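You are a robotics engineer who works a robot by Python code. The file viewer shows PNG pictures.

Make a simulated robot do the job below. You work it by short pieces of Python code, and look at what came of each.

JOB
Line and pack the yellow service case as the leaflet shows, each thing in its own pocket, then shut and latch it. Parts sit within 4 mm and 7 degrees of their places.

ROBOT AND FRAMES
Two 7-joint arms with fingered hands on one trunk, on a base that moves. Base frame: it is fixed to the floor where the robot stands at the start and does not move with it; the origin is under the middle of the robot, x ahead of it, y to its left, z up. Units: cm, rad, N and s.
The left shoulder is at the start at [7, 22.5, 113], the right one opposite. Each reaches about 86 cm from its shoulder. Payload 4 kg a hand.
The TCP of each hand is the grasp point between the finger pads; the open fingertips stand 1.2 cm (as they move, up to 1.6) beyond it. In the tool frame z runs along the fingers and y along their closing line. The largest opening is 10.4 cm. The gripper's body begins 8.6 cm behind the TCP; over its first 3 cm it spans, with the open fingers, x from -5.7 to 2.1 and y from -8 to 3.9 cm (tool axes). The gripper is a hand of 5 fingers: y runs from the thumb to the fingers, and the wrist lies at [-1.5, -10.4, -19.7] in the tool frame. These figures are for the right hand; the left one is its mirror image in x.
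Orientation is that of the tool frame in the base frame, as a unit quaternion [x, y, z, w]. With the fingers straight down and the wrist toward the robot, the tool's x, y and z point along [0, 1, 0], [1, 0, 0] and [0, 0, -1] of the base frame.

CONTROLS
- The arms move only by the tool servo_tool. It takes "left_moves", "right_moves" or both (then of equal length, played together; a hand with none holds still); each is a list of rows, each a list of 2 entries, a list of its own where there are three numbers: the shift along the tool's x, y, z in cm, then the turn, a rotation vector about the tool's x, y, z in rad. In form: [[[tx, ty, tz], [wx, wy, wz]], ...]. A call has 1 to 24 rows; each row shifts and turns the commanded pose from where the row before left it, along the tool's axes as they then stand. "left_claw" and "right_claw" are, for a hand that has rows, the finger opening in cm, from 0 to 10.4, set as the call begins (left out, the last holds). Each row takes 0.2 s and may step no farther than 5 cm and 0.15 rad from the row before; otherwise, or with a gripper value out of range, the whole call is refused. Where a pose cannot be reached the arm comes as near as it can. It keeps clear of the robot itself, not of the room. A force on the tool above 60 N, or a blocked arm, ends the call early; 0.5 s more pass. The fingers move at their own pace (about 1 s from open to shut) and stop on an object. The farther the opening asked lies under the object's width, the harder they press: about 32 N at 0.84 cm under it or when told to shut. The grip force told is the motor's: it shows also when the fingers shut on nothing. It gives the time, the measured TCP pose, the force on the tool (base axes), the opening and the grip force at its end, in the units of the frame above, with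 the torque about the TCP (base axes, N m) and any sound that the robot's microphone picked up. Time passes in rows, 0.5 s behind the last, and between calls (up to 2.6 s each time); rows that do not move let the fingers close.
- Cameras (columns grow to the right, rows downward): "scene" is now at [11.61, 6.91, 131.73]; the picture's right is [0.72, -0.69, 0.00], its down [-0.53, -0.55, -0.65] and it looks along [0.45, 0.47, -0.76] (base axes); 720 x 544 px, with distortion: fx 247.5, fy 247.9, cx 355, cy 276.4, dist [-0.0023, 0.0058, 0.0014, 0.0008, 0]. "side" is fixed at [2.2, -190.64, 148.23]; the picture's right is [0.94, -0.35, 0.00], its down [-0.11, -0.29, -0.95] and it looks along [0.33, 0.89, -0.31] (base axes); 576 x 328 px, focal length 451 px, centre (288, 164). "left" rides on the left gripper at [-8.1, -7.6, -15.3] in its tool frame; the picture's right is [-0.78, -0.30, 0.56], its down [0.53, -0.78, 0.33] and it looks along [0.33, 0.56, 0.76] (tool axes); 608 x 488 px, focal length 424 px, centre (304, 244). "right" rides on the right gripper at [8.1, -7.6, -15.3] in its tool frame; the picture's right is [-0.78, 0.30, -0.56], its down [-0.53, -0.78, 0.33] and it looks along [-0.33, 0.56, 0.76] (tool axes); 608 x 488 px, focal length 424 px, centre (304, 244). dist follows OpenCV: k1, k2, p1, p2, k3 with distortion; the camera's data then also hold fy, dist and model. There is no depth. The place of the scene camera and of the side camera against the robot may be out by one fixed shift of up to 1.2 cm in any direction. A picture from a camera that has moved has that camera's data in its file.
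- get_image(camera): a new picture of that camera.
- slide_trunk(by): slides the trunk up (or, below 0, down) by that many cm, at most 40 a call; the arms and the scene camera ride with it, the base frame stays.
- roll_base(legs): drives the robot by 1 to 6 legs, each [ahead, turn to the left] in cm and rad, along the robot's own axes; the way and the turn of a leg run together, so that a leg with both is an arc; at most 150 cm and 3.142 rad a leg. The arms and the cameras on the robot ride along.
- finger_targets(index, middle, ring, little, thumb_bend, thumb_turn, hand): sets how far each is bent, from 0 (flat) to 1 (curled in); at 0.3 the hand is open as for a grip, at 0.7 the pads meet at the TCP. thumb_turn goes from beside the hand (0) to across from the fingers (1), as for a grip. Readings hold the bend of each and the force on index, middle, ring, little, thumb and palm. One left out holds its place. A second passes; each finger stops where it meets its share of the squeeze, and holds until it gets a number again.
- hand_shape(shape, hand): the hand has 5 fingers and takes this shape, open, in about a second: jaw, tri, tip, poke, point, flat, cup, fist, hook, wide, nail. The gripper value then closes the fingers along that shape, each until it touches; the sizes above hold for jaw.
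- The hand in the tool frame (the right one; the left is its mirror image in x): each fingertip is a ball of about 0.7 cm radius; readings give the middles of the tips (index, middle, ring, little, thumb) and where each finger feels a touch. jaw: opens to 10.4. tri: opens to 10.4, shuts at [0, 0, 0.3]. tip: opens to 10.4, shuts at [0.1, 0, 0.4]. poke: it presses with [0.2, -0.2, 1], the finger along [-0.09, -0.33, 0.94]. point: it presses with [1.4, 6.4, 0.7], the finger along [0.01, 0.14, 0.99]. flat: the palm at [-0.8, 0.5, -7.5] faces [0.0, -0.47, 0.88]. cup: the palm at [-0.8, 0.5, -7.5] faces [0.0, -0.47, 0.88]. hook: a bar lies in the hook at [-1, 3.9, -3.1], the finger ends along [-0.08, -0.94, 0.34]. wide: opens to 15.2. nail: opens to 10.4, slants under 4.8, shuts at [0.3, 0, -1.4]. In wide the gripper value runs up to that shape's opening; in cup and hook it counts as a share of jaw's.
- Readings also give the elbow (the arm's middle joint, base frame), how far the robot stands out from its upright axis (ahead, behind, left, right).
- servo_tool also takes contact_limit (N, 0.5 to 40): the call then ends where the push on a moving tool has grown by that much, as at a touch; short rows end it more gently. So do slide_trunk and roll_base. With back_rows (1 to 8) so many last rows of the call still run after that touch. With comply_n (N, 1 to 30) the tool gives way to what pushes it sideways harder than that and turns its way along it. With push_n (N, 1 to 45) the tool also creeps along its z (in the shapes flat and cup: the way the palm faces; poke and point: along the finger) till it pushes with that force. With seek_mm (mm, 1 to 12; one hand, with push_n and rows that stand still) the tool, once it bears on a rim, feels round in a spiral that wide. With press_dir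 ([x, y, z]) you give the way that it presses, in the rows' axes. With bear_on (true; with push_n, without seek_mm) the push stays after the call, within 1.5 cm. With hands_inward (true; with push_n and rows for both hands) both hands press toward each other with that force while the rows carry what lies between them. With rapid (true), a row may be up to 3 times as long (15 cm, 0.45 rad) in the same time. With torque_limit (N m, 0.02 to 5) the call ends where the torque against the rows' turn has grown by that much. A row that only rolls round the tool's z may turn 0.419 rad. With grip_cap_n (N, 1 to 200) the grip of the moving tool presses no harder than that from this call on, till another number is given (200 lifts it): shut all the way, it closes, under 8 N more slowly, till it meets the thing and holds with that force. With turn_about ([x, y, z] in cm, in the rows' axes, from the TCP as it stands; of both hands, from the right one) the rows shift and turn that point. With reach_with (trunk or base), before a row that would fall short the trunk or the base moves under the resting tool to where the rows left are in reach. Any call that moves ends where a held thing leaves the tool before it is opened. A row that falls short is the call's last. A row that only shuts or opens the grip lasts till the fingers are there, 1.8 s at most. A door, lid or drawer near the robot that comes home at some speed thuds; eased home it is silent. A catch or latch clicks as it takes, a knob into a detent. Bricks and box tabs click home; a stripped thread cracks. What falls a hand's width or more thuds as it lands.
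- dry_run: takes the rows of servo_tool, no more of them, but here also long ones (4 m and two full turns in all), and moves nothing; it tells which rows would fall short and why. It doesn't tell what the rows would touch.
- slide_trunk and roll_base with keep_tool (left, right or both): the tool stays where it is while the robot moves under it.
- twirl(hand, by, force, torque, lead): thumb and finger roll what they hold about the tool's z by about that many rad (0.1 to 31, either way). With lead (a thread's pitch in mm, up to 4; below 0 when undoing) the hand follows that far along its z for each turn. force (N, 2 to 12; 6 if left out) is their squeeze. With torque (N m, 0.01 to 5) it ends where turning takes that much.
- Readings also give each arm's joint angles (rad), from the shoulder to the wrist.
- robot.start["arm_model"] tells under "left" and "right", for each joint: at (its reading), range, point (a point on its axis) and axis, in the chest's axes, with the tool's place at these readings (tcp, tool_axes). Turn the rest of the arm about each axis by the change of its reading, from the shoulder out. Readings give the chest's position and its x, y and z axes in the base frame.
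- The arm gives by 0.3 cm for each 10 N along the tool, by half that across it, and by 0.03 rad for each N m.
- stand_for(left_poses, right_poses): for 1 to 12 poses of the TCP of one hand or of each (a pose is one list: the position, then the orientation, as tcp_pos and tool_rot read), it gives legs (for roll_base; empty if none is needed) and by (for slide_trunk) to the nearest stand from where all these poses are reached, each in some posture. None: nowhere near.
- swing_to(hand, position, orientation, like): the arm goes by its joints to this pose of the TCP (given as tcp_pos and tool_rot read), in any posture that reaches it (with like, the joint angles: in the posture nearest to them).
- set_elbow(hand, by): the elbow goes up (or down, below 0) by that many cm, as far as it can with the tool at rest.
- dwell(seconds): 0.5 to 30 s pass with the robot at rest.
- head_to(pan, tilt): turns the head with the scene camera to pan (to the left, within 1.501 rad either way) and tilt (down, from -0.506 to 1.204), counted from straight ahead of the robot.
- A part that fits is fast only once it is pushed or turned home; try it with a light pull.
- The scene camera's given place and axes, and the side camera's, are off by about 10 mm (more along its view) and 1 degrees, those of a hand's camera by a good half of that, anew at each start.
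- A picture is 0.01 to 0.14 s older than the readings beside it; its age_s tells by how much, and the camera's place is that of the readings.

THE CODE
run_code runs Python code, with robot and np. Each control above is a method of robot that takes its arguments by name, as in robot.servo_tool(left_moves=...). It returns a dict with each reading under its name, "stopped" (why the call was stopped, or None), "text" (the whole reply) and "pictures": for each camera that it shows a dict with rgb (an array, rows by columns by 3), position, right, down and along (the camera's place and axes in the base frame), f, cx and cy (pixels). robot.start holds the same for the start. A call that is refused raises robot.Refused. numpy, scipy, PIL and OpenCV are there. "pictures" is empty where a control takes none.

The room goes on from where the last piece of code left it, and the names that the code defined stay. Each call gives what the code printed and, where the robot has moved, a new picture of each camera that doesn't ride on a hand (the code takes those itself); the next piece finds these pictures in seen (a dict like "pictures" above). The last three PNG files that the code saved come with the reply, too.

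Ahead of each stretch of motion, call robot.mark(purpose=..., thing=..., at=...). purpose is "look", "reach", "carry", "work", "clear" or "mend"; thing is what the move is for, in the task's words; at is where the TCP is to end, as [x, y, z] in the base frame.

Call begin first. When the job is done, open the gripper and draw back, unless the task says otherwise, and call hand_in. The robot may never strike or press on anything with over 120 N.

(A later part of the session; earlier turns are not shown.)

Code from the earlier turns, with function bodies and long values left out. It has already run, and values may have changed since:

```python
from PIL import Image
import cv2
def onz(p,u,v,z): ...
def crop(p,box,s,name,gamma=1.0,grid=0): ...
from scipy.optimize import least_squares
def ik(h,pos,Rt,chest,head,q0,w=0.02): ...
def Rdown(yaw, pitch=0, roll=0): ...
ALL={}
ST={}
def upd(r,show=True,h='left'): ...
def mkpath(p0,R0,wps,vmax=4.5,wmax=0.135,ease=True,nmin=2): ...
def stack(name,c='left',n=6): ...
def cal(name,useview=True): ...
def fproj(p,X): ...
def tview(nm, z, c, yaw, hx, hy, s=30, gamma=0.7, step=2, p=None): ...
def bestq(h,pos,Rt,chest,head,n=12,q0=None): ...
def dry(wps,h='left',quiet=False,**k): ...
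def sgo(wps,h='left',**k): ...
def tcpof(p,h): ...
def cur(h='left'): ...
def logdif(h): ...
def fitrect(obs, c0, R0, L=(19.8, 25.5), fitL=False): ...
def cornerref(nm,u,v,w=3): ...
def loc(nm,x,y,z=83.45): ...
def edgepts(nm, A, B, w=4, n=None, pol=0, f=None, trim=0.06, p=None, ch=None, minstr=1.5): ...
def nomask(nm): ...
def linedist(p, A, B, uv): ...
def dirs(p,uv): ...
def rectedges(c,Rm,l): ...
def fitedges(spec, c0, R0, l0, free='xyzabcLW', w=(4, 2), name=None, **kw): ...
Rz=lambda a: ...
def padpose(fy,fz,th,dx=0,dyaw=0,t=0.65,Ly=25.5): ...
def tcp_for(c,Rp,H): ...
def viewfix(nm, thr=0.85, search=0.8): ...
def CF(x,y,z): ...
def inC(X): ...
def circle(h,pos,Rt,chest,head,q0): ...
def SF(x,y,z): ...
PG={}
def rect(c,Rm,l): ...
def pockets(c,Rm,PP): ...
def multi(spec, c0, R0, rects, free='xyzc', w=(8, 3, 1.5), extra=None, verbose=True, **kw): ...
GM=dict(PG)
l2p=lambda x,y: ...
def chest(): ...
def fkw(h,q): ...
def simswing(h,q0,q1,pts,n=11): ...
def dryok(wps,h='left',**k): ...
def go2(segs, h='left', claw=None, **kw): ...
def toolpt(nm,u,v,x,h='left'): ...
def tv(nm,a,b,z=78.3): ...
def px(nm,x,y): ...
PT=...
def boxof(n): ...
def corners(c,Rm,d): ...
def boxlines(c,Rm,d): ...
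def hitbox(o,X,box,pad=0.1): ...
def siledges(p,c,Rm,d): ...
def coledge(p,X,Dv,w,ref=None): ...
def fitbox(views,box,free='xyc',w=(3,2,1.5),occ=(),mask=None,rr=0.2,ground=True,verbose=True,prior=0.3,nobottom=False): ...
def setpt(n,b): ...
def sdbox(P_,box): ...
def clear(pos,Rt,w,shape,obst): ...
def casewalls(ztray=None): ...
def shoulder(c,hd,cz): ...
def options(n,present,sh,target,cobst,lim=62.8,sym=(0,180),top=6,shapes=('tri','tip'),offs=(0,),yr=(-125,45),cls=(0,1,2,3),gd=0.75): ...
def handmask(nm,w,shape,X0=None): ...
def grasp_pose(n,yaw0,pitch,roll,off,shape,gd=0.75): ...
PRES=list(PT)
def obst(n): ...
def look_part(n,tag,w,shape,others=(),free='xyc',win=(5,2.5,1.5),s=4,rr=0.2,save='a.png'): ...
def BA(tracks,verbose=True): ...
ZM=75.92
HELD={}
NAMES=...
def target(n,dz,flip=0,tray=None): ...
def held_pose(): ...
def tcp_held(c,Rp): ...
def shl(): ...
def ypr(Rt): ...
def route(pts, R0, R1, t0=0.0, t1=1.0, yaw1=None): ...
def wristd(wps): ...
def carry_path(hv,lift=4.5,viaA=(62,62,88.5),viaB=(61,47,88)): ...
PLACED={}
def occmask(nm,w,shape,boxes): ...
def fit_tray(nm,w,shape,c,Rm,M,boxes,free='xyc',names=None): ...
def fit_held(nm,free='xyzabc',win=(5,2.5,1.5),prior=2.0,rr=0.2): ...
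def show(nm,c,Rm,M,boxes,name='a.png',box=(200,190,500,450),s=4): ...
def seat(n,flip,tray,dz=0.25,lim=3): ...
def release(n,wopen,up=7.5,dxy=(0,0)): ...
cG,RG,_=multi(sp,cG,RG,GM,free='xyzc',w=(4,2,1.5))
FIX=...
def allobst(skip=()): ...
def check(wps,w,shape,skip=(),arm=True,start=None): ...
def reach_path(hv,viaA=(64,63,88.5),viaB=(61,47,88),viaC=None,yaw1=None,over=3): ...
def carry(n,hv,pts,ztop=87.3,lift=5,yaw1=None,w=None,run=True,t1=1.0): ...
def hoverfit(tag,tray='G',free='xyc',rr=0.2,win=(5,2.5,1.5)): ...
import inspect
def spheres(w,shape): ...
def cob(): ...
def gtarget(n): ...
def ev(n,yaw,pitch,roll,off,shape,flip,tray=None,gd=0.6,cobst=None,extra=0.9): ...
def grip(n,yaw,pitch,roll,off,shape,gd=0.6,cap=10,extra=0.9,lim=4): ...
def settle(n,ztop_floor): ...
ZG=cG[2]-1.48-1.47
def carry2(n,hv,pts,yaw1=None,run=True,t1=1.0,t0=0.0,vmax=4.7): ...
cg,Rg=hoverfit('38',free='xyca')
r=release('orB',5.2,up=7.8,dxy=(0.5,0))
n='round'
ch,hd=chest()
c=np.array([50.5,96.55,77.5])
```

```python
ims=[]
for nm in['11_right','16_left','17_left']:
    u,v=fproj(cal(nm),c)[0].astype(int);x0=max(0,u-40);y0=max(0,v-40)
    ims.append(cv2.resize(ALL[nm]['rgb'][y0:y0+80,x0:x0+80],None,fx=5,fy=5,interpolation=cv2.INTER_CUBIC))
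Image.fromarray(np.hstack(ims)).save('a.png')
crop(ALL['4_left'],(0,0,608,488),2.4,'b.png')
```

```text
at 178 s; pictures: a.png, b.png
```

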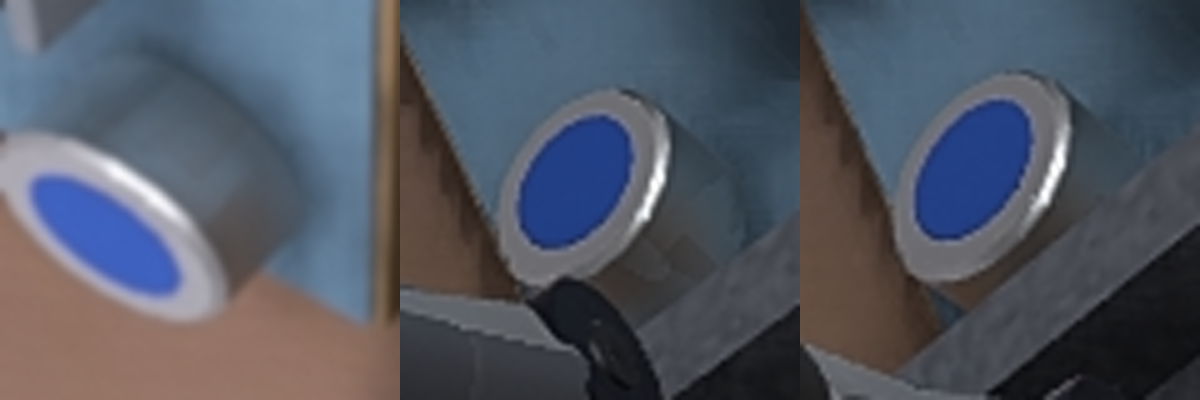

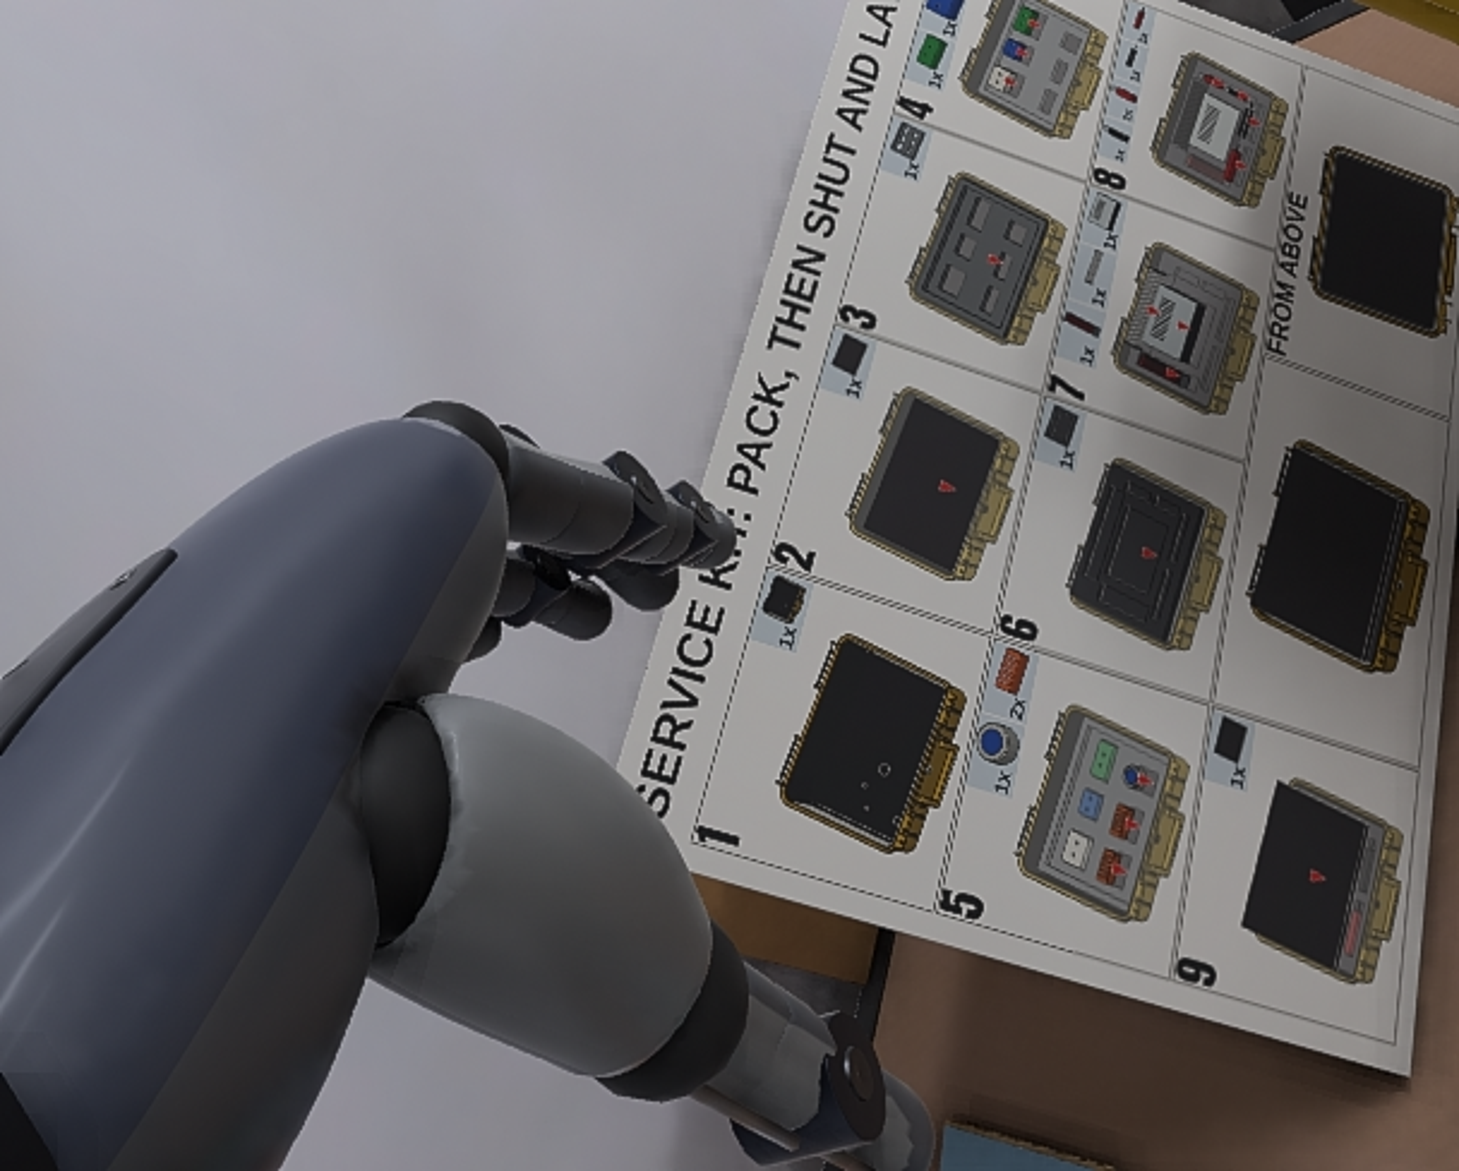

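```python
def bluepts(nm,c,rad=60):
    im=ALL[nm]['rgb'].astype(float);u,v=fproj(cal(nm),c)[0].astype(int)
    sc=(im[...,2]-0.5*(im[...,0]+im[...,1]))/(im.mean(2)+20)
    S=4;x0=max(0,u-rad);y0=max(0,v-rad);sub=cv2.resize(sc[y0:v+rad,x0:u+rad],None,fx=S,fy=S,interpolation=cv2.INTER_LINEAR)
    m=(sub>0.5*np.percentile(sub,99)).astype(np.uint8)
    cs,_=cv2.findContours(m,cv2.RETR_EXTERNAL,cv2.CHAIN_APPROX_NONE);k=max(cs,key=cv2.contourArea)[:,0,:].astype(float)
    return (k+0.5)/S-0.5+[x0,y0]
def fitdisc(views,c,r=None,z=None):
    P={nm:bluepts(nm,c)[::4] for nm in views}
    def f(x):
        zz=z if z is not None else x[2];rr=r if r is not None else x[3];o=[]
        for nm,uv in P.items():
            W=np.array([onz(cal(nm),a,b,zz) for a,b in uv]);o.append(np.linalg.norm(W[:,:2]-x[:2],axis=1)-rr)
        return np.concatenate(o+[[1e-3*(x[2]-c[2]),1e-3*(x[3]-1.2)]])
    s=least_squares(f,np.r_[c,1.2],loss='soft_l1',f_scale=0.03);return s.x,np.median(abs(s.fun))
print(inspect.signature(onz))
print(fitdisc(['11_right','16_left','17_left'],np.array([50.5,96.55,78.4])))
for nm in['11_right','16_left','17_left']: print(nm,fitdisc([nm],np.array([50.5,96.55,78.4]),z=78.5))
```

```text
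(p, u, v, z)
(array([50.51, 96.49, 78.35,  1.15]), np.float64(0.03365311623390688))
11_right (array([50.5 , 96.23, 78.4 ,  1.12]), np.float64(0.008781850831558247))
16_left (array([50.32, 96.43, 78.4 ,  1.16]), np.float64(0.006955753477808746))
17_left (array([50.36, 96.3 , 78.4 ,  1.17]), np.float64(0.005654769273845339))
at 178 s; pictures: none, as the robot has not moved
```

```python
n='round';PT[n]=[50.5,96.5,70,3.4,3.4,2.55]
G=(70,0,0,0,'tri')
g,Rt,wd=grasp_pose(n,*G,0.55);hv=(g+[0,0,4.5],Rt)
p,R0=cur('left')
def simq(wps,h='left',q=None,start=None,st=None):
    pp,RR=mkpath(*(start or cur(h)),wps,vmax=4.5,wmax=0.135);q=np.array(ST[h+'_joint angles']) if q is None else q;ch,hd=st or chest()
    for i,(a,b) in enumerate(zip(pp,RR)):
        q,e,pt=ik(h,a,b,ch,hd,q,w=0.05)
        if i%3==0 or i==len(pp)-1: print(a.round(0),ypr(b).round(0),q.round(2),round(e,2))
    return q
wps=route([p,(53,42,88.5),(56,66,88.5),(52,90,86.5),hv[0]],R0,Rt,t0=0.2,yaw1=70)
check(wps,10.4,'tri');print(dry(wps));q=simq(wps)
```

```text
wrist (np.float64(25.5), np.float64(44.7), 23) | nearest [(3.37, 'wL', '8%'), (4.21, 'stack', '100%'), (4.72, 'bcoil', '100%'), (4.98, 'round', '97%'), (5.49, 'wB', '26%')]
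23 rows: every row is in reach
True
[49. 31. 87.] [-90.   0.  22.] [ 1.36  0.97 -2.11  2.32  0.15 -0.84  0.8 ] 0.0
[53. 40. 88.] [-69.   0.  19.] [ 1.37  1.27 -2.1   2.42  0.16 -0.92  0.92] 0.0
[54. 49. 88.] [-45.   1.  16.] [ 1.34  1.53 -2.11  2.45  0.1  -0.97  1.16] 0.0
[56. 58. 88.] [-21.   1.  13.] [ 1.34  1.73 -2.12  2.43  0.14 -1.01  1.36] 0.0
[56. 66. 88.] [2. 0. 9.] [ 1.37  1.9  -2.1   2.36  0.28 -1.03  1.51] 0.0
[55. 74. 88.] [26.  1.  6.] [ 1.41  2.04 -2.13  2.28  0.34 -1.08  1.7 ] 0.0
[54. 82. 88.] [50.  1.  3.] [ 1.47  2.14 -2.15  2.15  0.46 -1.11  1.86] 0.0
[52. 92. 86.] [70.  0.  0.] [ 1.52  2.21 -2.17  1.91  0.6  -1.05  1.92] 0.0
[50. 96. 83.] [70.  0.  0.] [ 1.55  2.2  -2.28  1.73  0.59 -0.88  1.89] 0.0
at 178 s; pictures: scene, side
```

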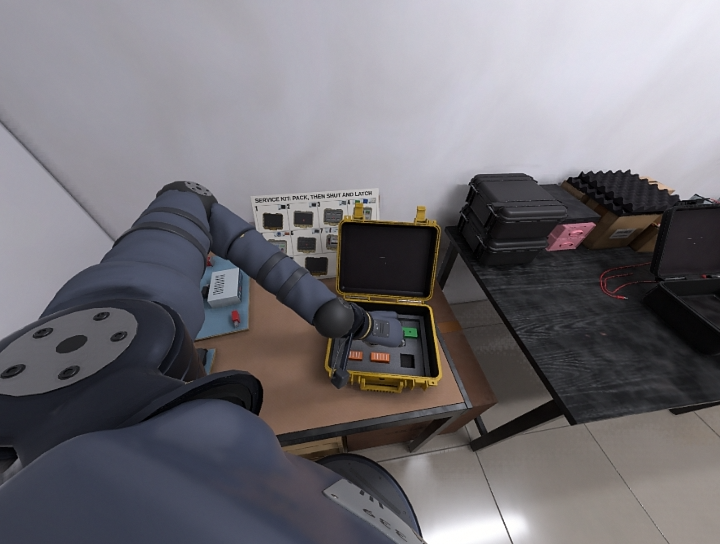

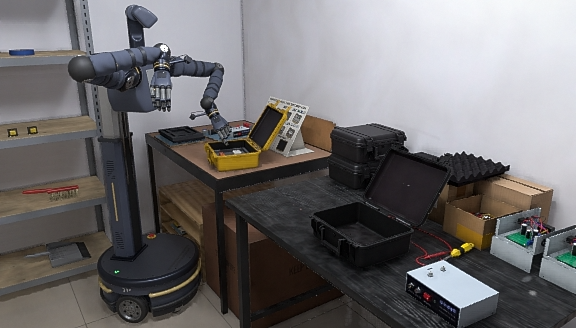

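```python
PT[n][2]=58;G=(58,0,0,0,'tri')
g,Rt,wd=grasp_pose(n,*G,0.55);hv=(g+[0,0,4.5],Rt)
wps=route([p,(53,42,88.5),(56,66,88.5),(52,90,86.5),hv[0]],R0,Rt,t0=0.2,yaw1=58)
assert dry(wps)
robot.mark(purpose="reach",thing=NAMES[n],at=g.tolist())
r=upd(robot.hand_shape(shape='tri',hand='left'))
r=sgo(wps,claw=wd+1.1)
stack('41','left')
print(fitdisc(['41_left'],np.array([50.5,96.5,78.4]),z=78.45),fitdisc(['41_left','11_right','16_left'],np.array([50.5,96.5,78.4])))
crop(ALL['41_left'],(0,0,608,488),2,'a.png')
```

```text
21 rows: every row is in reach
t 178.8 stop None | pos [49.61, 31.49, 86.71] F [0.3, 0.6, 0.6] w 9.9 g 0.0
t 183.5 stop None | pos [50.46, 96.51, 83.07] F [0.5, 0.2, -0.6] w 4.52 g 0.1
   err [-0.15 -0.04  0.25] [0.29 0.22 0.07] q [ 1.51  2.24 -2.27  1.74  0.54 -0.72  1.74] elb [20.86, 87.31, 123.84] chest z 123.92
(array([50.16, 96.35, 78.4 ,  1.17]), np.float64(0.0044095423709025194)) (array([50.22, 96.3 , 78.56,  1.17]), np.float64(0.0393290164488197))
at 184 s; pictures: scene, side, a.png
```

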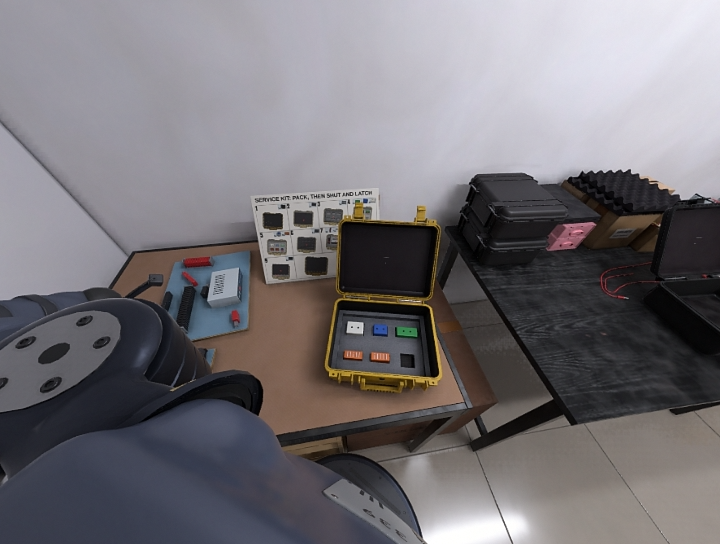

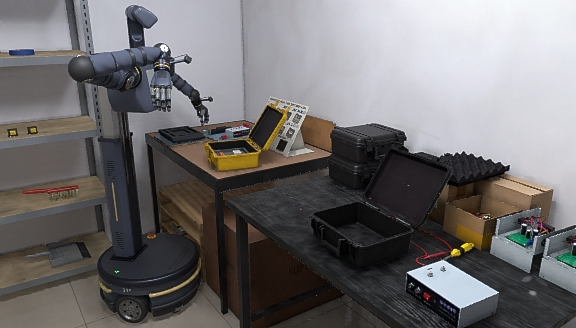

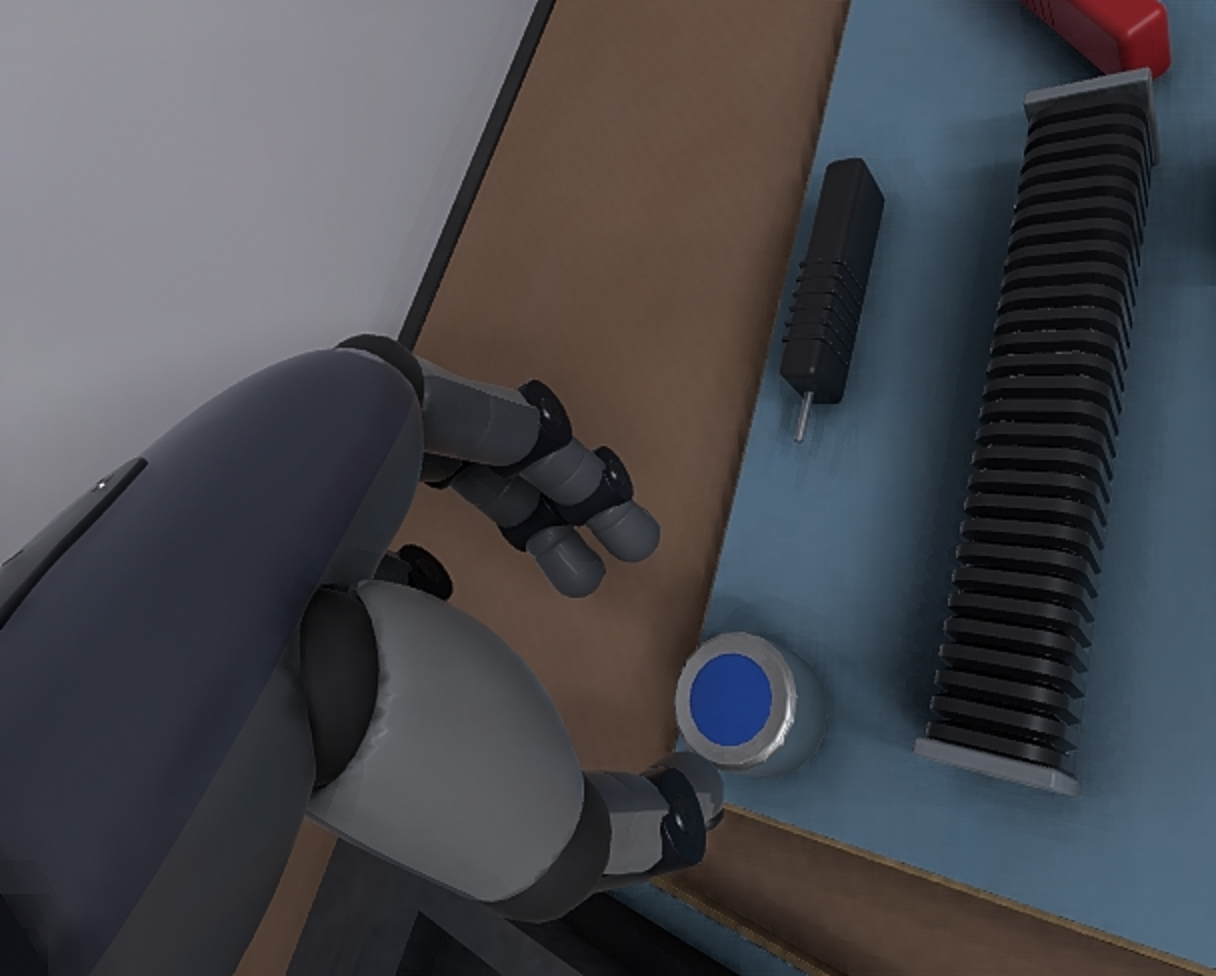

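```python
x,_=fitdisc(['41_left'],np.array([50.5,96.5,78.4]),z=78.56);print(x)
PT[n]=[x[0],x[1],58,3.4,3.4,2.6]
ok=grip(n,*G,gd=0.62,extra=1.1);print(ok,HELD['t'])
if ok:
    PRES.remove(n)
    tp=np.array(ST['left_fingertips'])[[0,1,4],:2]
    s=least_squares(lambda c_:np.linalg.norm(tp-c_,axis=1)-np.array([2.38,2.38,2.45]),[0,0]);print(s.x,s.fun)
    HELD['t'][:2]=[(s.x[0]+HELD['t'][0])/2,s.x[1]]
    hv=tcp_held(*target(n,1.47+1.3,-45));print(hv[0],ypr(hv[1]))
    carry(n,hv,[(53,88,87.5),(56,66,88.5),(53,42,88.5)],yaw1=-45,run=False)
```

```text
[50.18 96.29 78.4   1.17]
clearance (np.float64(3.4718771608386962), 'bcoil')
t 185.9 stop None | pos [50.34, 96.36, 78.25] F [-0.5, -0.5, -0.4] w 4.52 g 0.1
   err [ 0.09 -0.07 -0.06] [-0.13 -0.04  0.08] ff [0.1, 0.0, 0.1, 0.0, 0.0, 0.0] T [-0.02, 0.0, 0.0]
t 187.4 stop None | pos [50.35, 96.37, 78.27] F [0.1, 0.0, 0.4] w 2.93 g 9.4
  ff [4.9, 4.4, 0.0, 0.1, 9.1, 0.1] tips [[-0.88, 2.01, 0.39], [0.94, 2.12, 0.45], [-0.02, -2.32, 0.27]] [[-0.69, 1.61, 0.4], [0.6, 1.69, 0.42], None, None, [0.01, -1.75, 0.37]]
True [ 0.1  -0.08  1.01]
[ 0.26 -0.04] [-0.04 -0.12 -0.15]
[48.98 23.63 81.27] [-44.65  -0.05  -0.08]
wrist (np.float64(25.5), np.float64(46.8), 25) | nearest [(1.67, 'wR', '100%'), (1.87, 'tR', '100%'), (2.1, 'tF', '100%'), (2.34, 'wF', '100%'), (2.54, 'wL', '69%')]
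25 rows
at 187 s; pictures: scene, side
```

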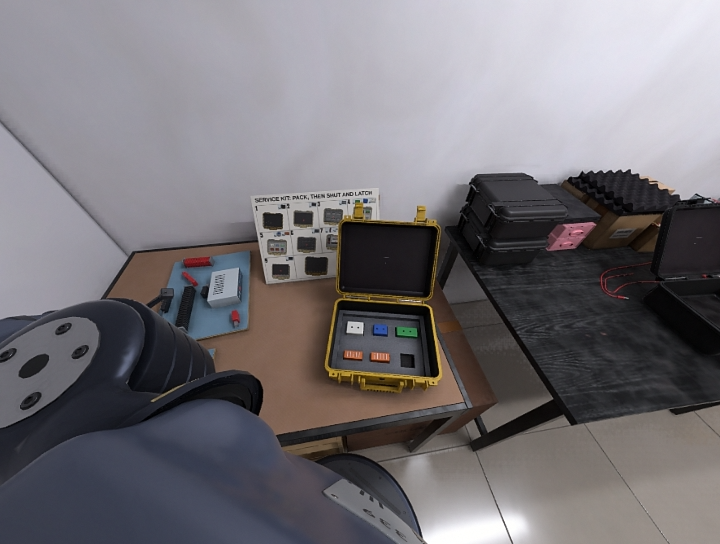

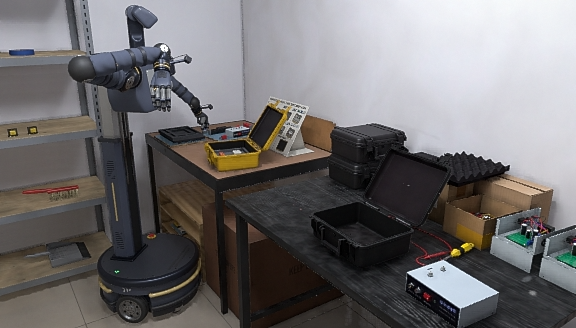

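```python
stack('42','left');x,e=fitdisc(['42_left'],np.array([50.2,96.3,78.5]),z=78.56);p,Rt=cur('left')
t=Rt.T@(np.array([x[0],x[1],ZM+1.3])-p);print(x,e,t)
if e<0.02: HELD['t']=t
hv=tcp_held(*target(n,1.47+1.3,-45))
carry(n,hv,[(53,88,87.5),(56,66,88.5),(53,42,88.5)],yaw1=-45)
stack('43','left');c,Rm,d=held_pose();x,e=fitdisc(['43_left'],c+[0,0,1.34],z=c[2]+1.34);print(x,c,e)
cg,Rg=fit_tray('43_left',HELD['wd'],HELD['shape'],cG,RG,GM,[held_pose()]+list(PLACED.values()))
show('43_left',cg,Rg,GM,[held_pose()])
```

```text
[50.29 96.3  78.5   1.16] 0.006554866153894334 [0.01 0.06 1.01]
wrist (np.float64(25.5), np.float64(46.8), 25) | nearest [(1.86, 'wR', '100%'), (1.95, 'tR', '100%'), (2.1, 'tF', '100%'), (2.38, 'wF', '100%'), (2.52, 'bcoil', '3%')]
25 rows
t 192.4 stop None | pos [49.05, 23.94, 87.31] F [0.3, -0.8, 0.0] w 2.94 g 9.9
t 193.5 stop None | pos [49.04, 23.96, 81.18] F [0.1, 0.0, -0.4] w 2.88 g 9.4
   err [-0.13 -0.02 -0.11] q [ 1.29  0.61 -2.08  2.04  0.28 -1.09  1.7 ] elbow [56.35, 56.48, 115.27] ff [5.1, 4.4, 0.1, 0.0, 9.1, 0.1]
[48.93 23.76 81.49  1.16] [48.96 23.76 80.15] 0.004408393349756068
tray shift [ 0.06 -0.1   0.  ] yaw -0.30
at 193 s; pictures: scene, side, a.png
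```

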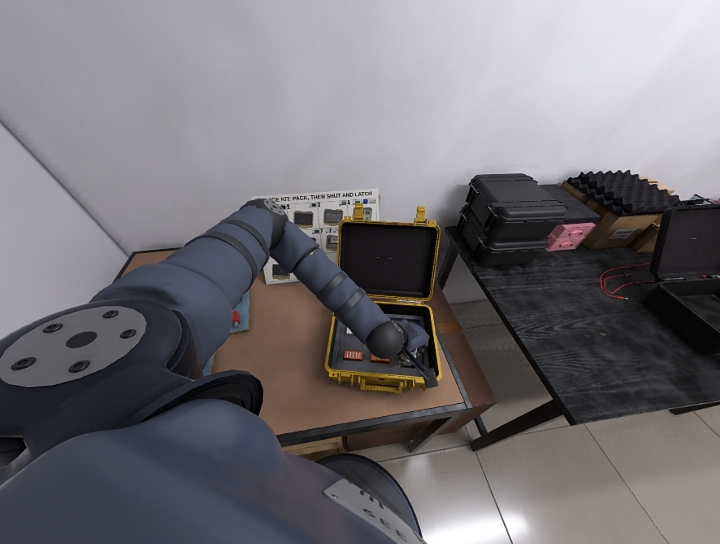

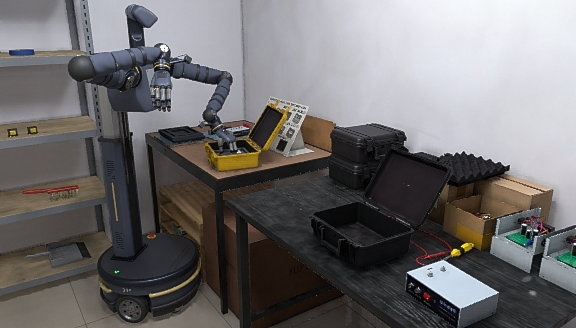

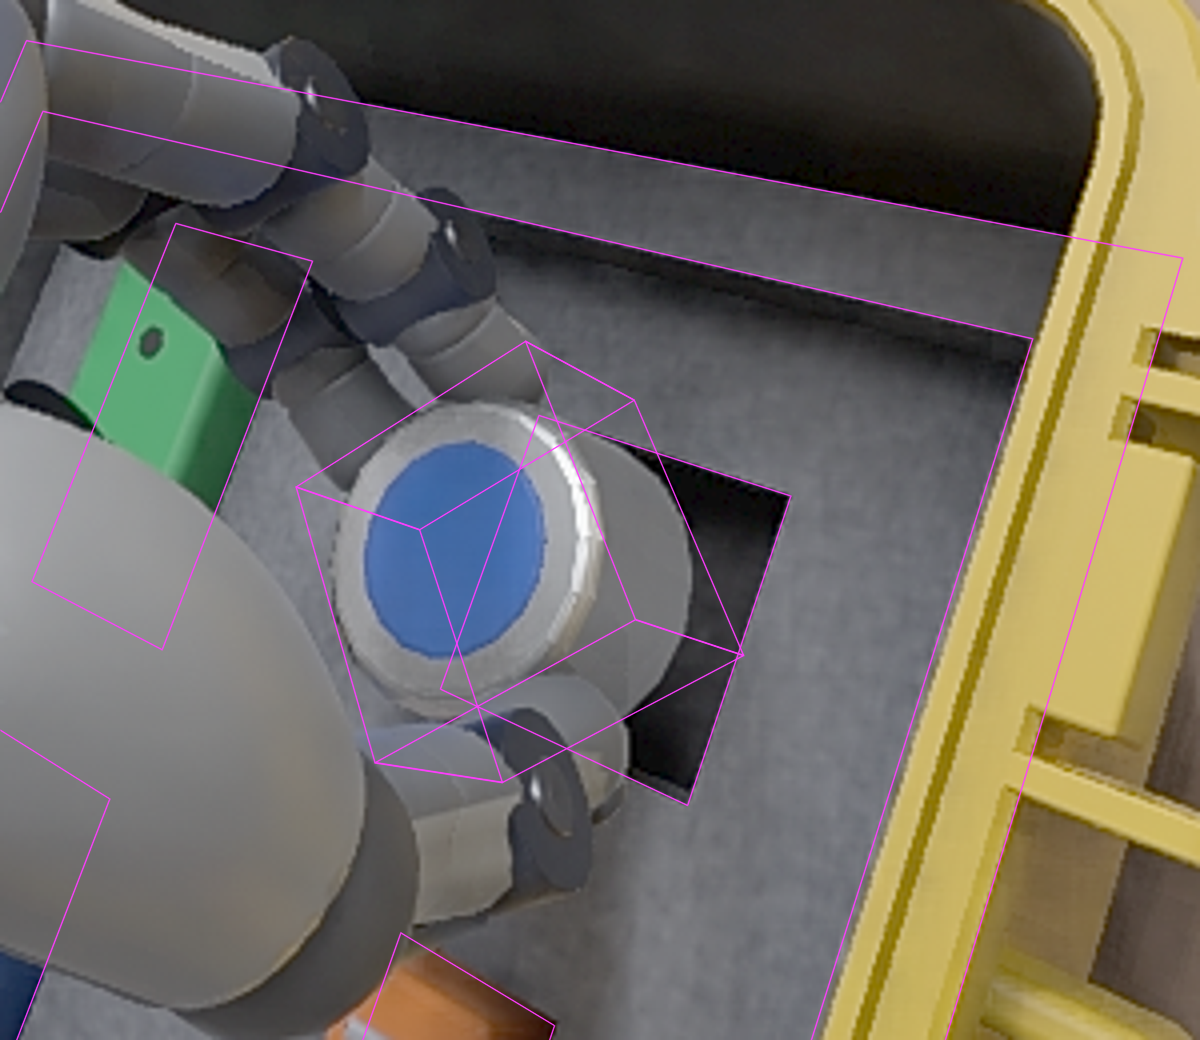

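```python
cg=cg+[0,-0.04,0]
r,dz=seat('round',-45,(cg,Rg,PG,1.47),dz=0.25)
print(r['left_touch'])
stack('44','left');show('44_left',cg,Rg,GM,[])
```

```text
tips above plate [0.7  0.64 0.8 ]
t 195.8 stop None | pos [49.16, 23.98, 78.89] F [0.2, 0.1, -0.8] w 2.88 g 10.4
   err [0.12 0.08 0.08] [-0.11 -0.02 -0.17] ff [5.2, 4.3, 0.0, 0.0, 9.0, 0.0] T [0.02, 0.01, 0.0]
part vs seat [0.12 0.07 0.33] [-0.11 -0.02 -0.17]
[[-0.72, 1.64, 0.37], [0.56, 1.6, 0.46], None, None, [-0.13, -1.71, 0.29]]
at 196 s; pictures: scene, side, a.png
```

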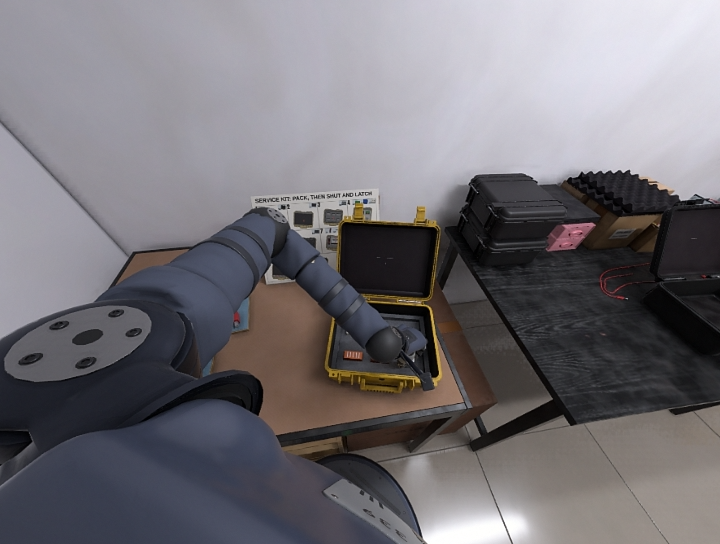

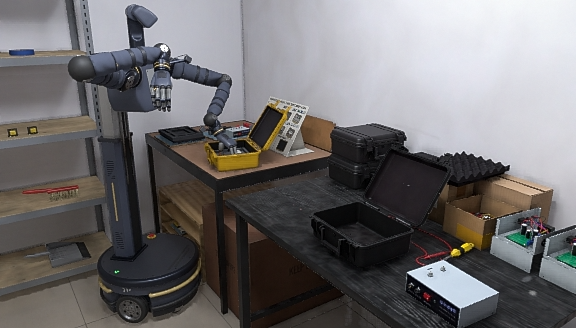

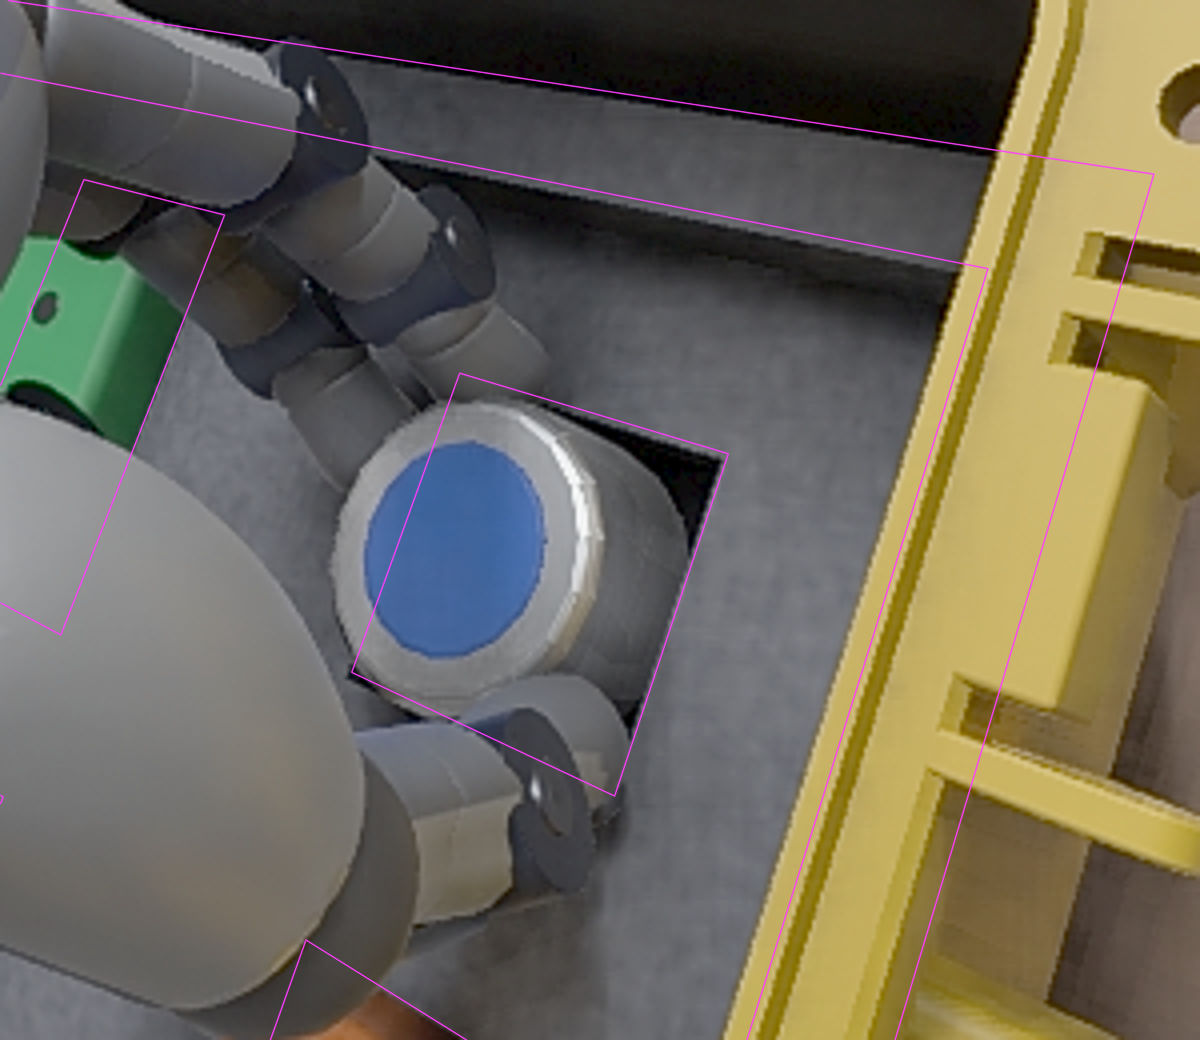

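```python
r=release('round',3.8,up=7.8,dxy=(0.3,0.5));settle('round',ZG)
stack('45','left');show('45_left',cg,Rg,GM,[])
c0=np.array([33.5,90,80.1]);vs=[]
for nm in ALL:
    try:
        cm=cal(nm);d=(c0-cm['position'])@cm['along'];u,v=fproj(cm,c0)[0];H,W=cm['rgb'].shape[:2]
        if d>5 and -100<u<W+100 and -100<v<H+100: print(nm,round(d,1),round(u),round(v));vs.append(nm)
    except Exception as e: pass
ims=[tview(nm,80.1,c0,13.5,12,15,s=20,gamma=0.5) for nm in['19_scene','20_scene','21_scene','19_left']]
Image.fromarray(np.vstack([np.hstack(ims[:2]),np.hstack(ims[2:])])).save('b.png')
```

```text
t 198.0 stop None | pos [49.6, 24.42, 86.67] F [-0.1, -0.1, -0.1] w 3.75 g 0.1
[]
0_scene 89.4 239 211
0_side 281.2 176 135
0_left 54.6 174 510
1_scene 97.2 410 234
2_scene 46.5 34 430
3_scene 59.4 176 323
4_scene 59.4 176 324
4_side 281.2 176 135
5_scene 66.7 258 290
6_right 30.6 -31 489
6_scene 66.7 258 290
7_scene 69.4 307 279
7_right 30.7 22 314
8_right 23.5 92 495
8_scene 69.5 307 280
8_side 281.2 176 135
9_right 30.3 192 328
9_scene 69.5 307 280
10_right 30.4 194 325
11_right 35.9 222 260
11_scene 69.5 307 280
12_right 69.9 111 524
12_scene 69.6 307 280
13_scene 69.6 307 280
14_scene 69.5 307 280
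15_scene 59.6 178 323
16_left 22.0 358 352
17_left 19.8 327 339
18_left 19.8 327 339
19_scene 69.1 201 348
16b_scene 69.2 202 348
20_scene 69.3 202 348
21_scene 69.4 202 348
22_scene 45.3 65 367
23_scene 45.2 64 367
30_left 42.8 -50 424
33_left 39.9 -60 455
at 198 s; pictures: scene, side, a.png, b.png
```

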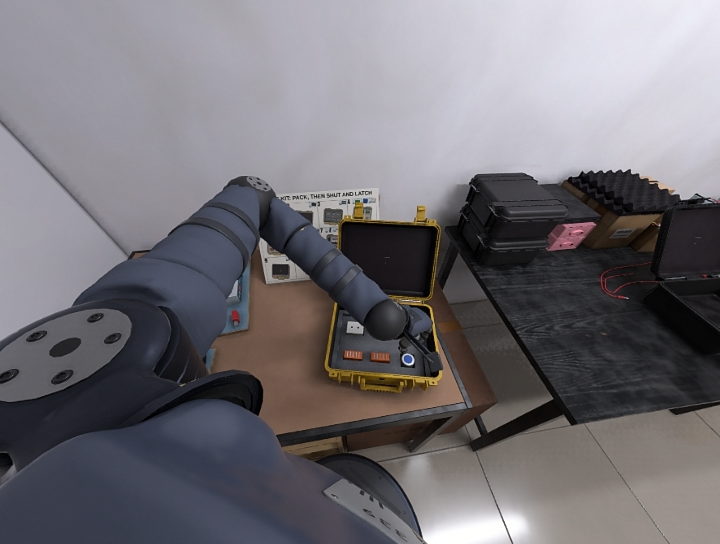

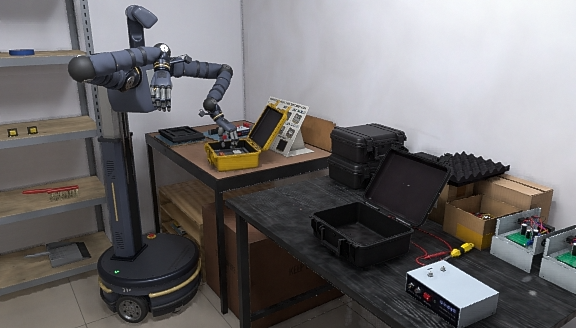

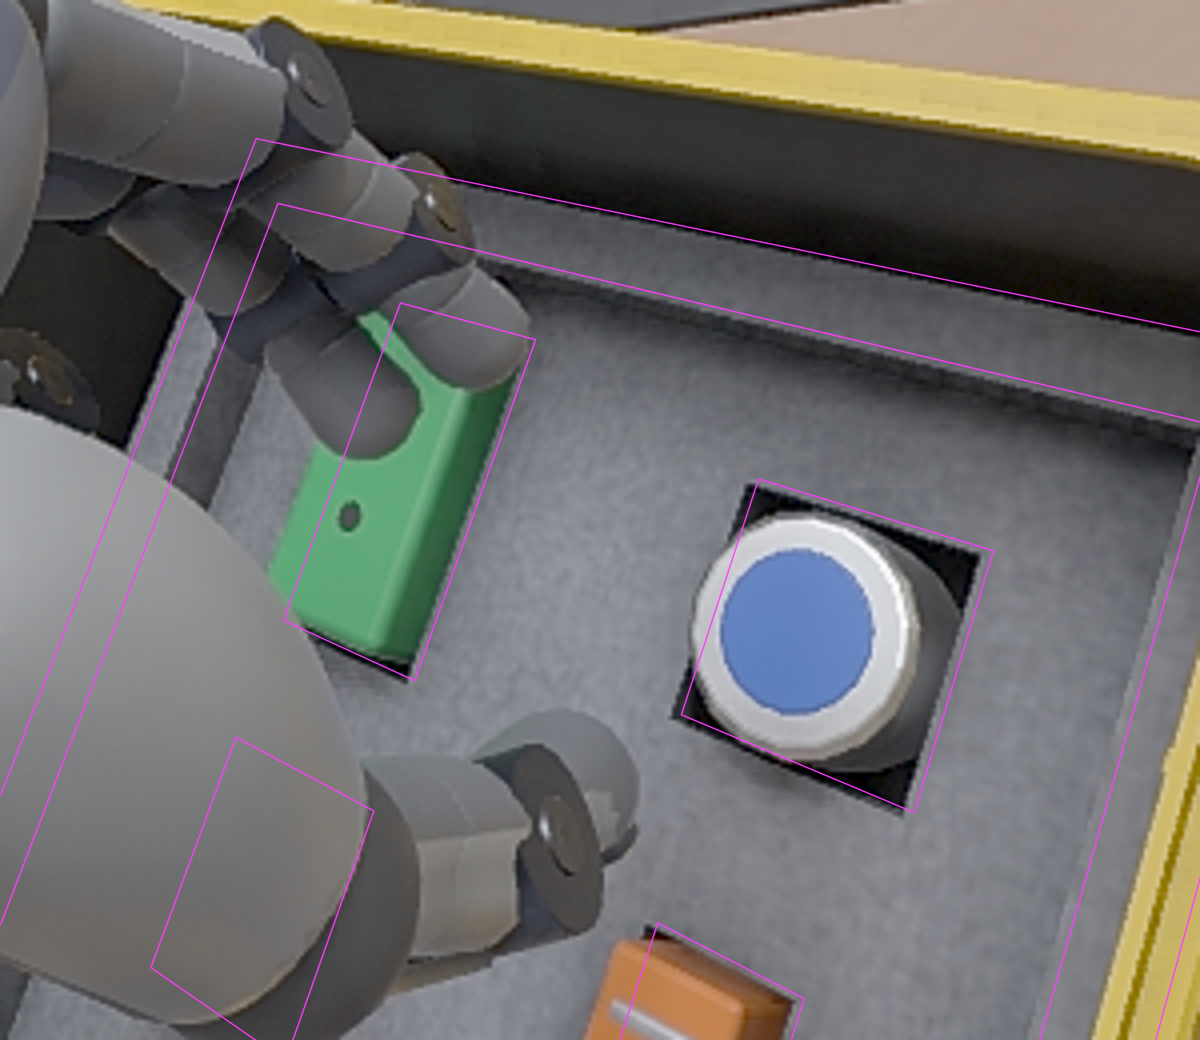

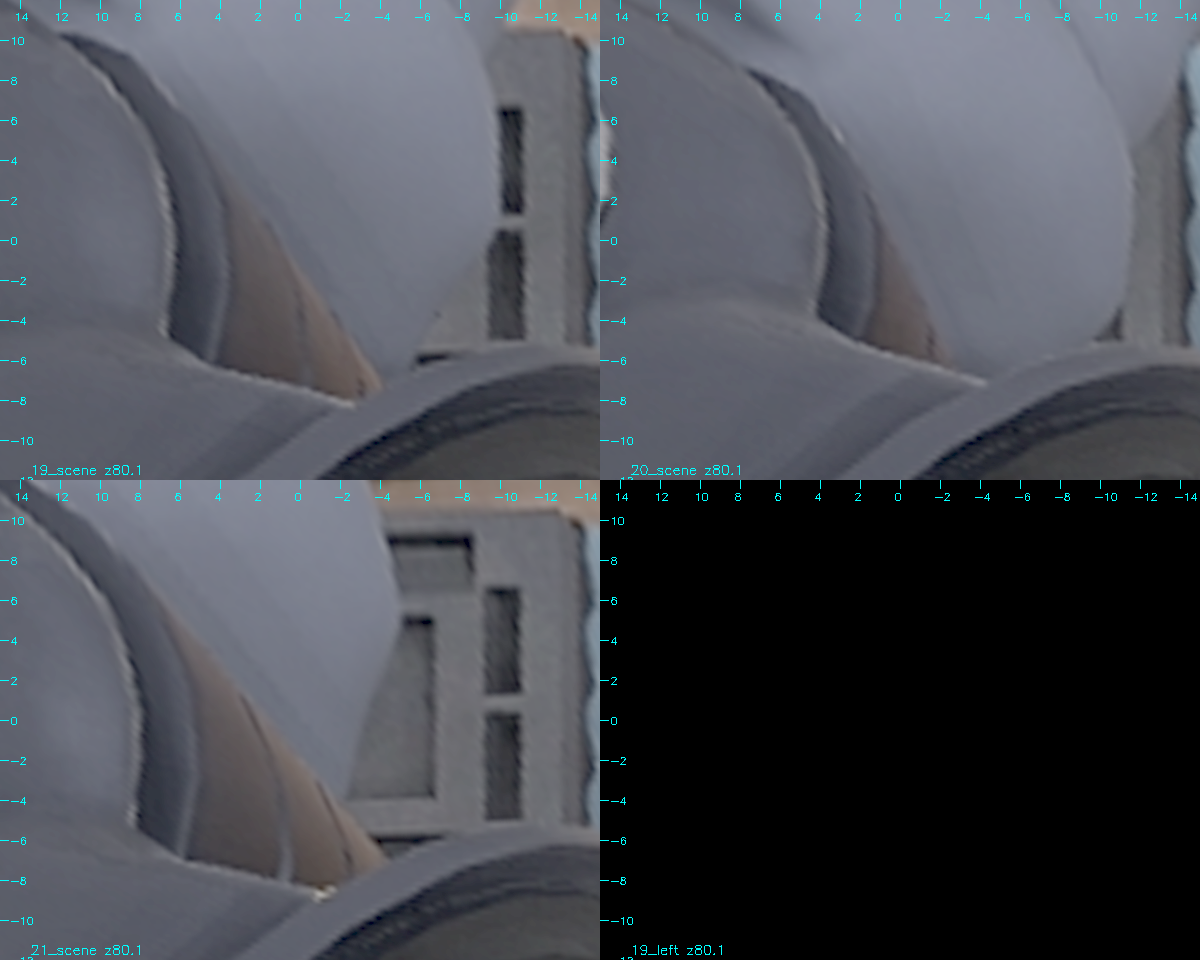

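```python
RD0=Rz(13.5);c0=np.array([33.5,90,80.1])
ch,hd=chest();print(ch,hd)
for nmw,(a,b,yaw) in dict(back=(5.5,0,13.5),front=(-4.9,1.5,13.5),right=(0.5,-8,-76.5),left=(0.5,7.5,-76.5)).items():
    g=c0+RD0@[a,b,-0.6];Rt=Rdown(yaw,0,0)
    p,R0=cur('left')
    wps=route([p,(53,42,89),(54,68,93),g+[4,-4,12],g+[0,0,5],g],R0,Rt,t0=0.2)
    print(nmw,g);dry(wps)
    for q0 in[np.array([1.51,2.24,-2.27,1.74,0.54,-0.72,1.74]),np.array([0.04,1.67,-1.87,1.31,1.62,0.8,0.64])]:
        q,e,mg,pt=bestq('left',g,Rt,ch,hd,q0=q0);print('   ',q,round(e,2),round(mg,2),pt[3])
Image.fromarray(tview('21_scene',80.1,c0,13.5,12,15,s=36,gamma=0.5,step=1)).save('a.png')
```

```text
[  6.95  38.38 124.01] -0.5211927499401532
back [38.85 91.28 79.5 ]
20 rows: every row is in reach
    [ 1.49  2.53 -2.48  1.76 -1.06 -0.03  2.5 ] 0.0 0.04 [ 11.37  84.85 124.67]
    [-0.18  1.71 -1.87  1.76  2.06  1.06  0.32] 0.0 0.7 [ 40.55  83.   126.84]
front [28.39 90.31 79.5 ]
23 rows: every row is in reach
    [ 1.29  2.56 -2.56  1.81  0.98  0.14  0.49] 3.23 0.01 [ 10.96  84.09 129.99]
    [-0.48  1.53 -1.84  1.78  2.08  1.4   0.28] 0.0 0.61 [ 38.89  83.9  121.45]
right [35.85 82.34 79.5 ]
20 rows: every row is in reach
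    [ 0.07  1.76 -1.93  1.62  0.81  0.94 -0.15] 0.0 0.63 [ 39.61  83.32 128.41]
    [-0.05  1.75 -1.84  1.62  0.85  0.96 -0.17] 0.0 0.73 [ 40.25  83.   128.19]
left [32.24 97.41 79.5 ]
23 rows: every row is in reach
    [ 1.91  2.41 -2.29  0.9  -0.99  1.5   0.73] 0.0 0.15 [ 16.82  85.28 114.84]
    [-0.55  1.43 -1.75  0.9   1.02  1.51 -0.06] 0.0 0.5 [ 37.07  84.37 118.62]
at 198 s; pictures: scene, side, a.png
```

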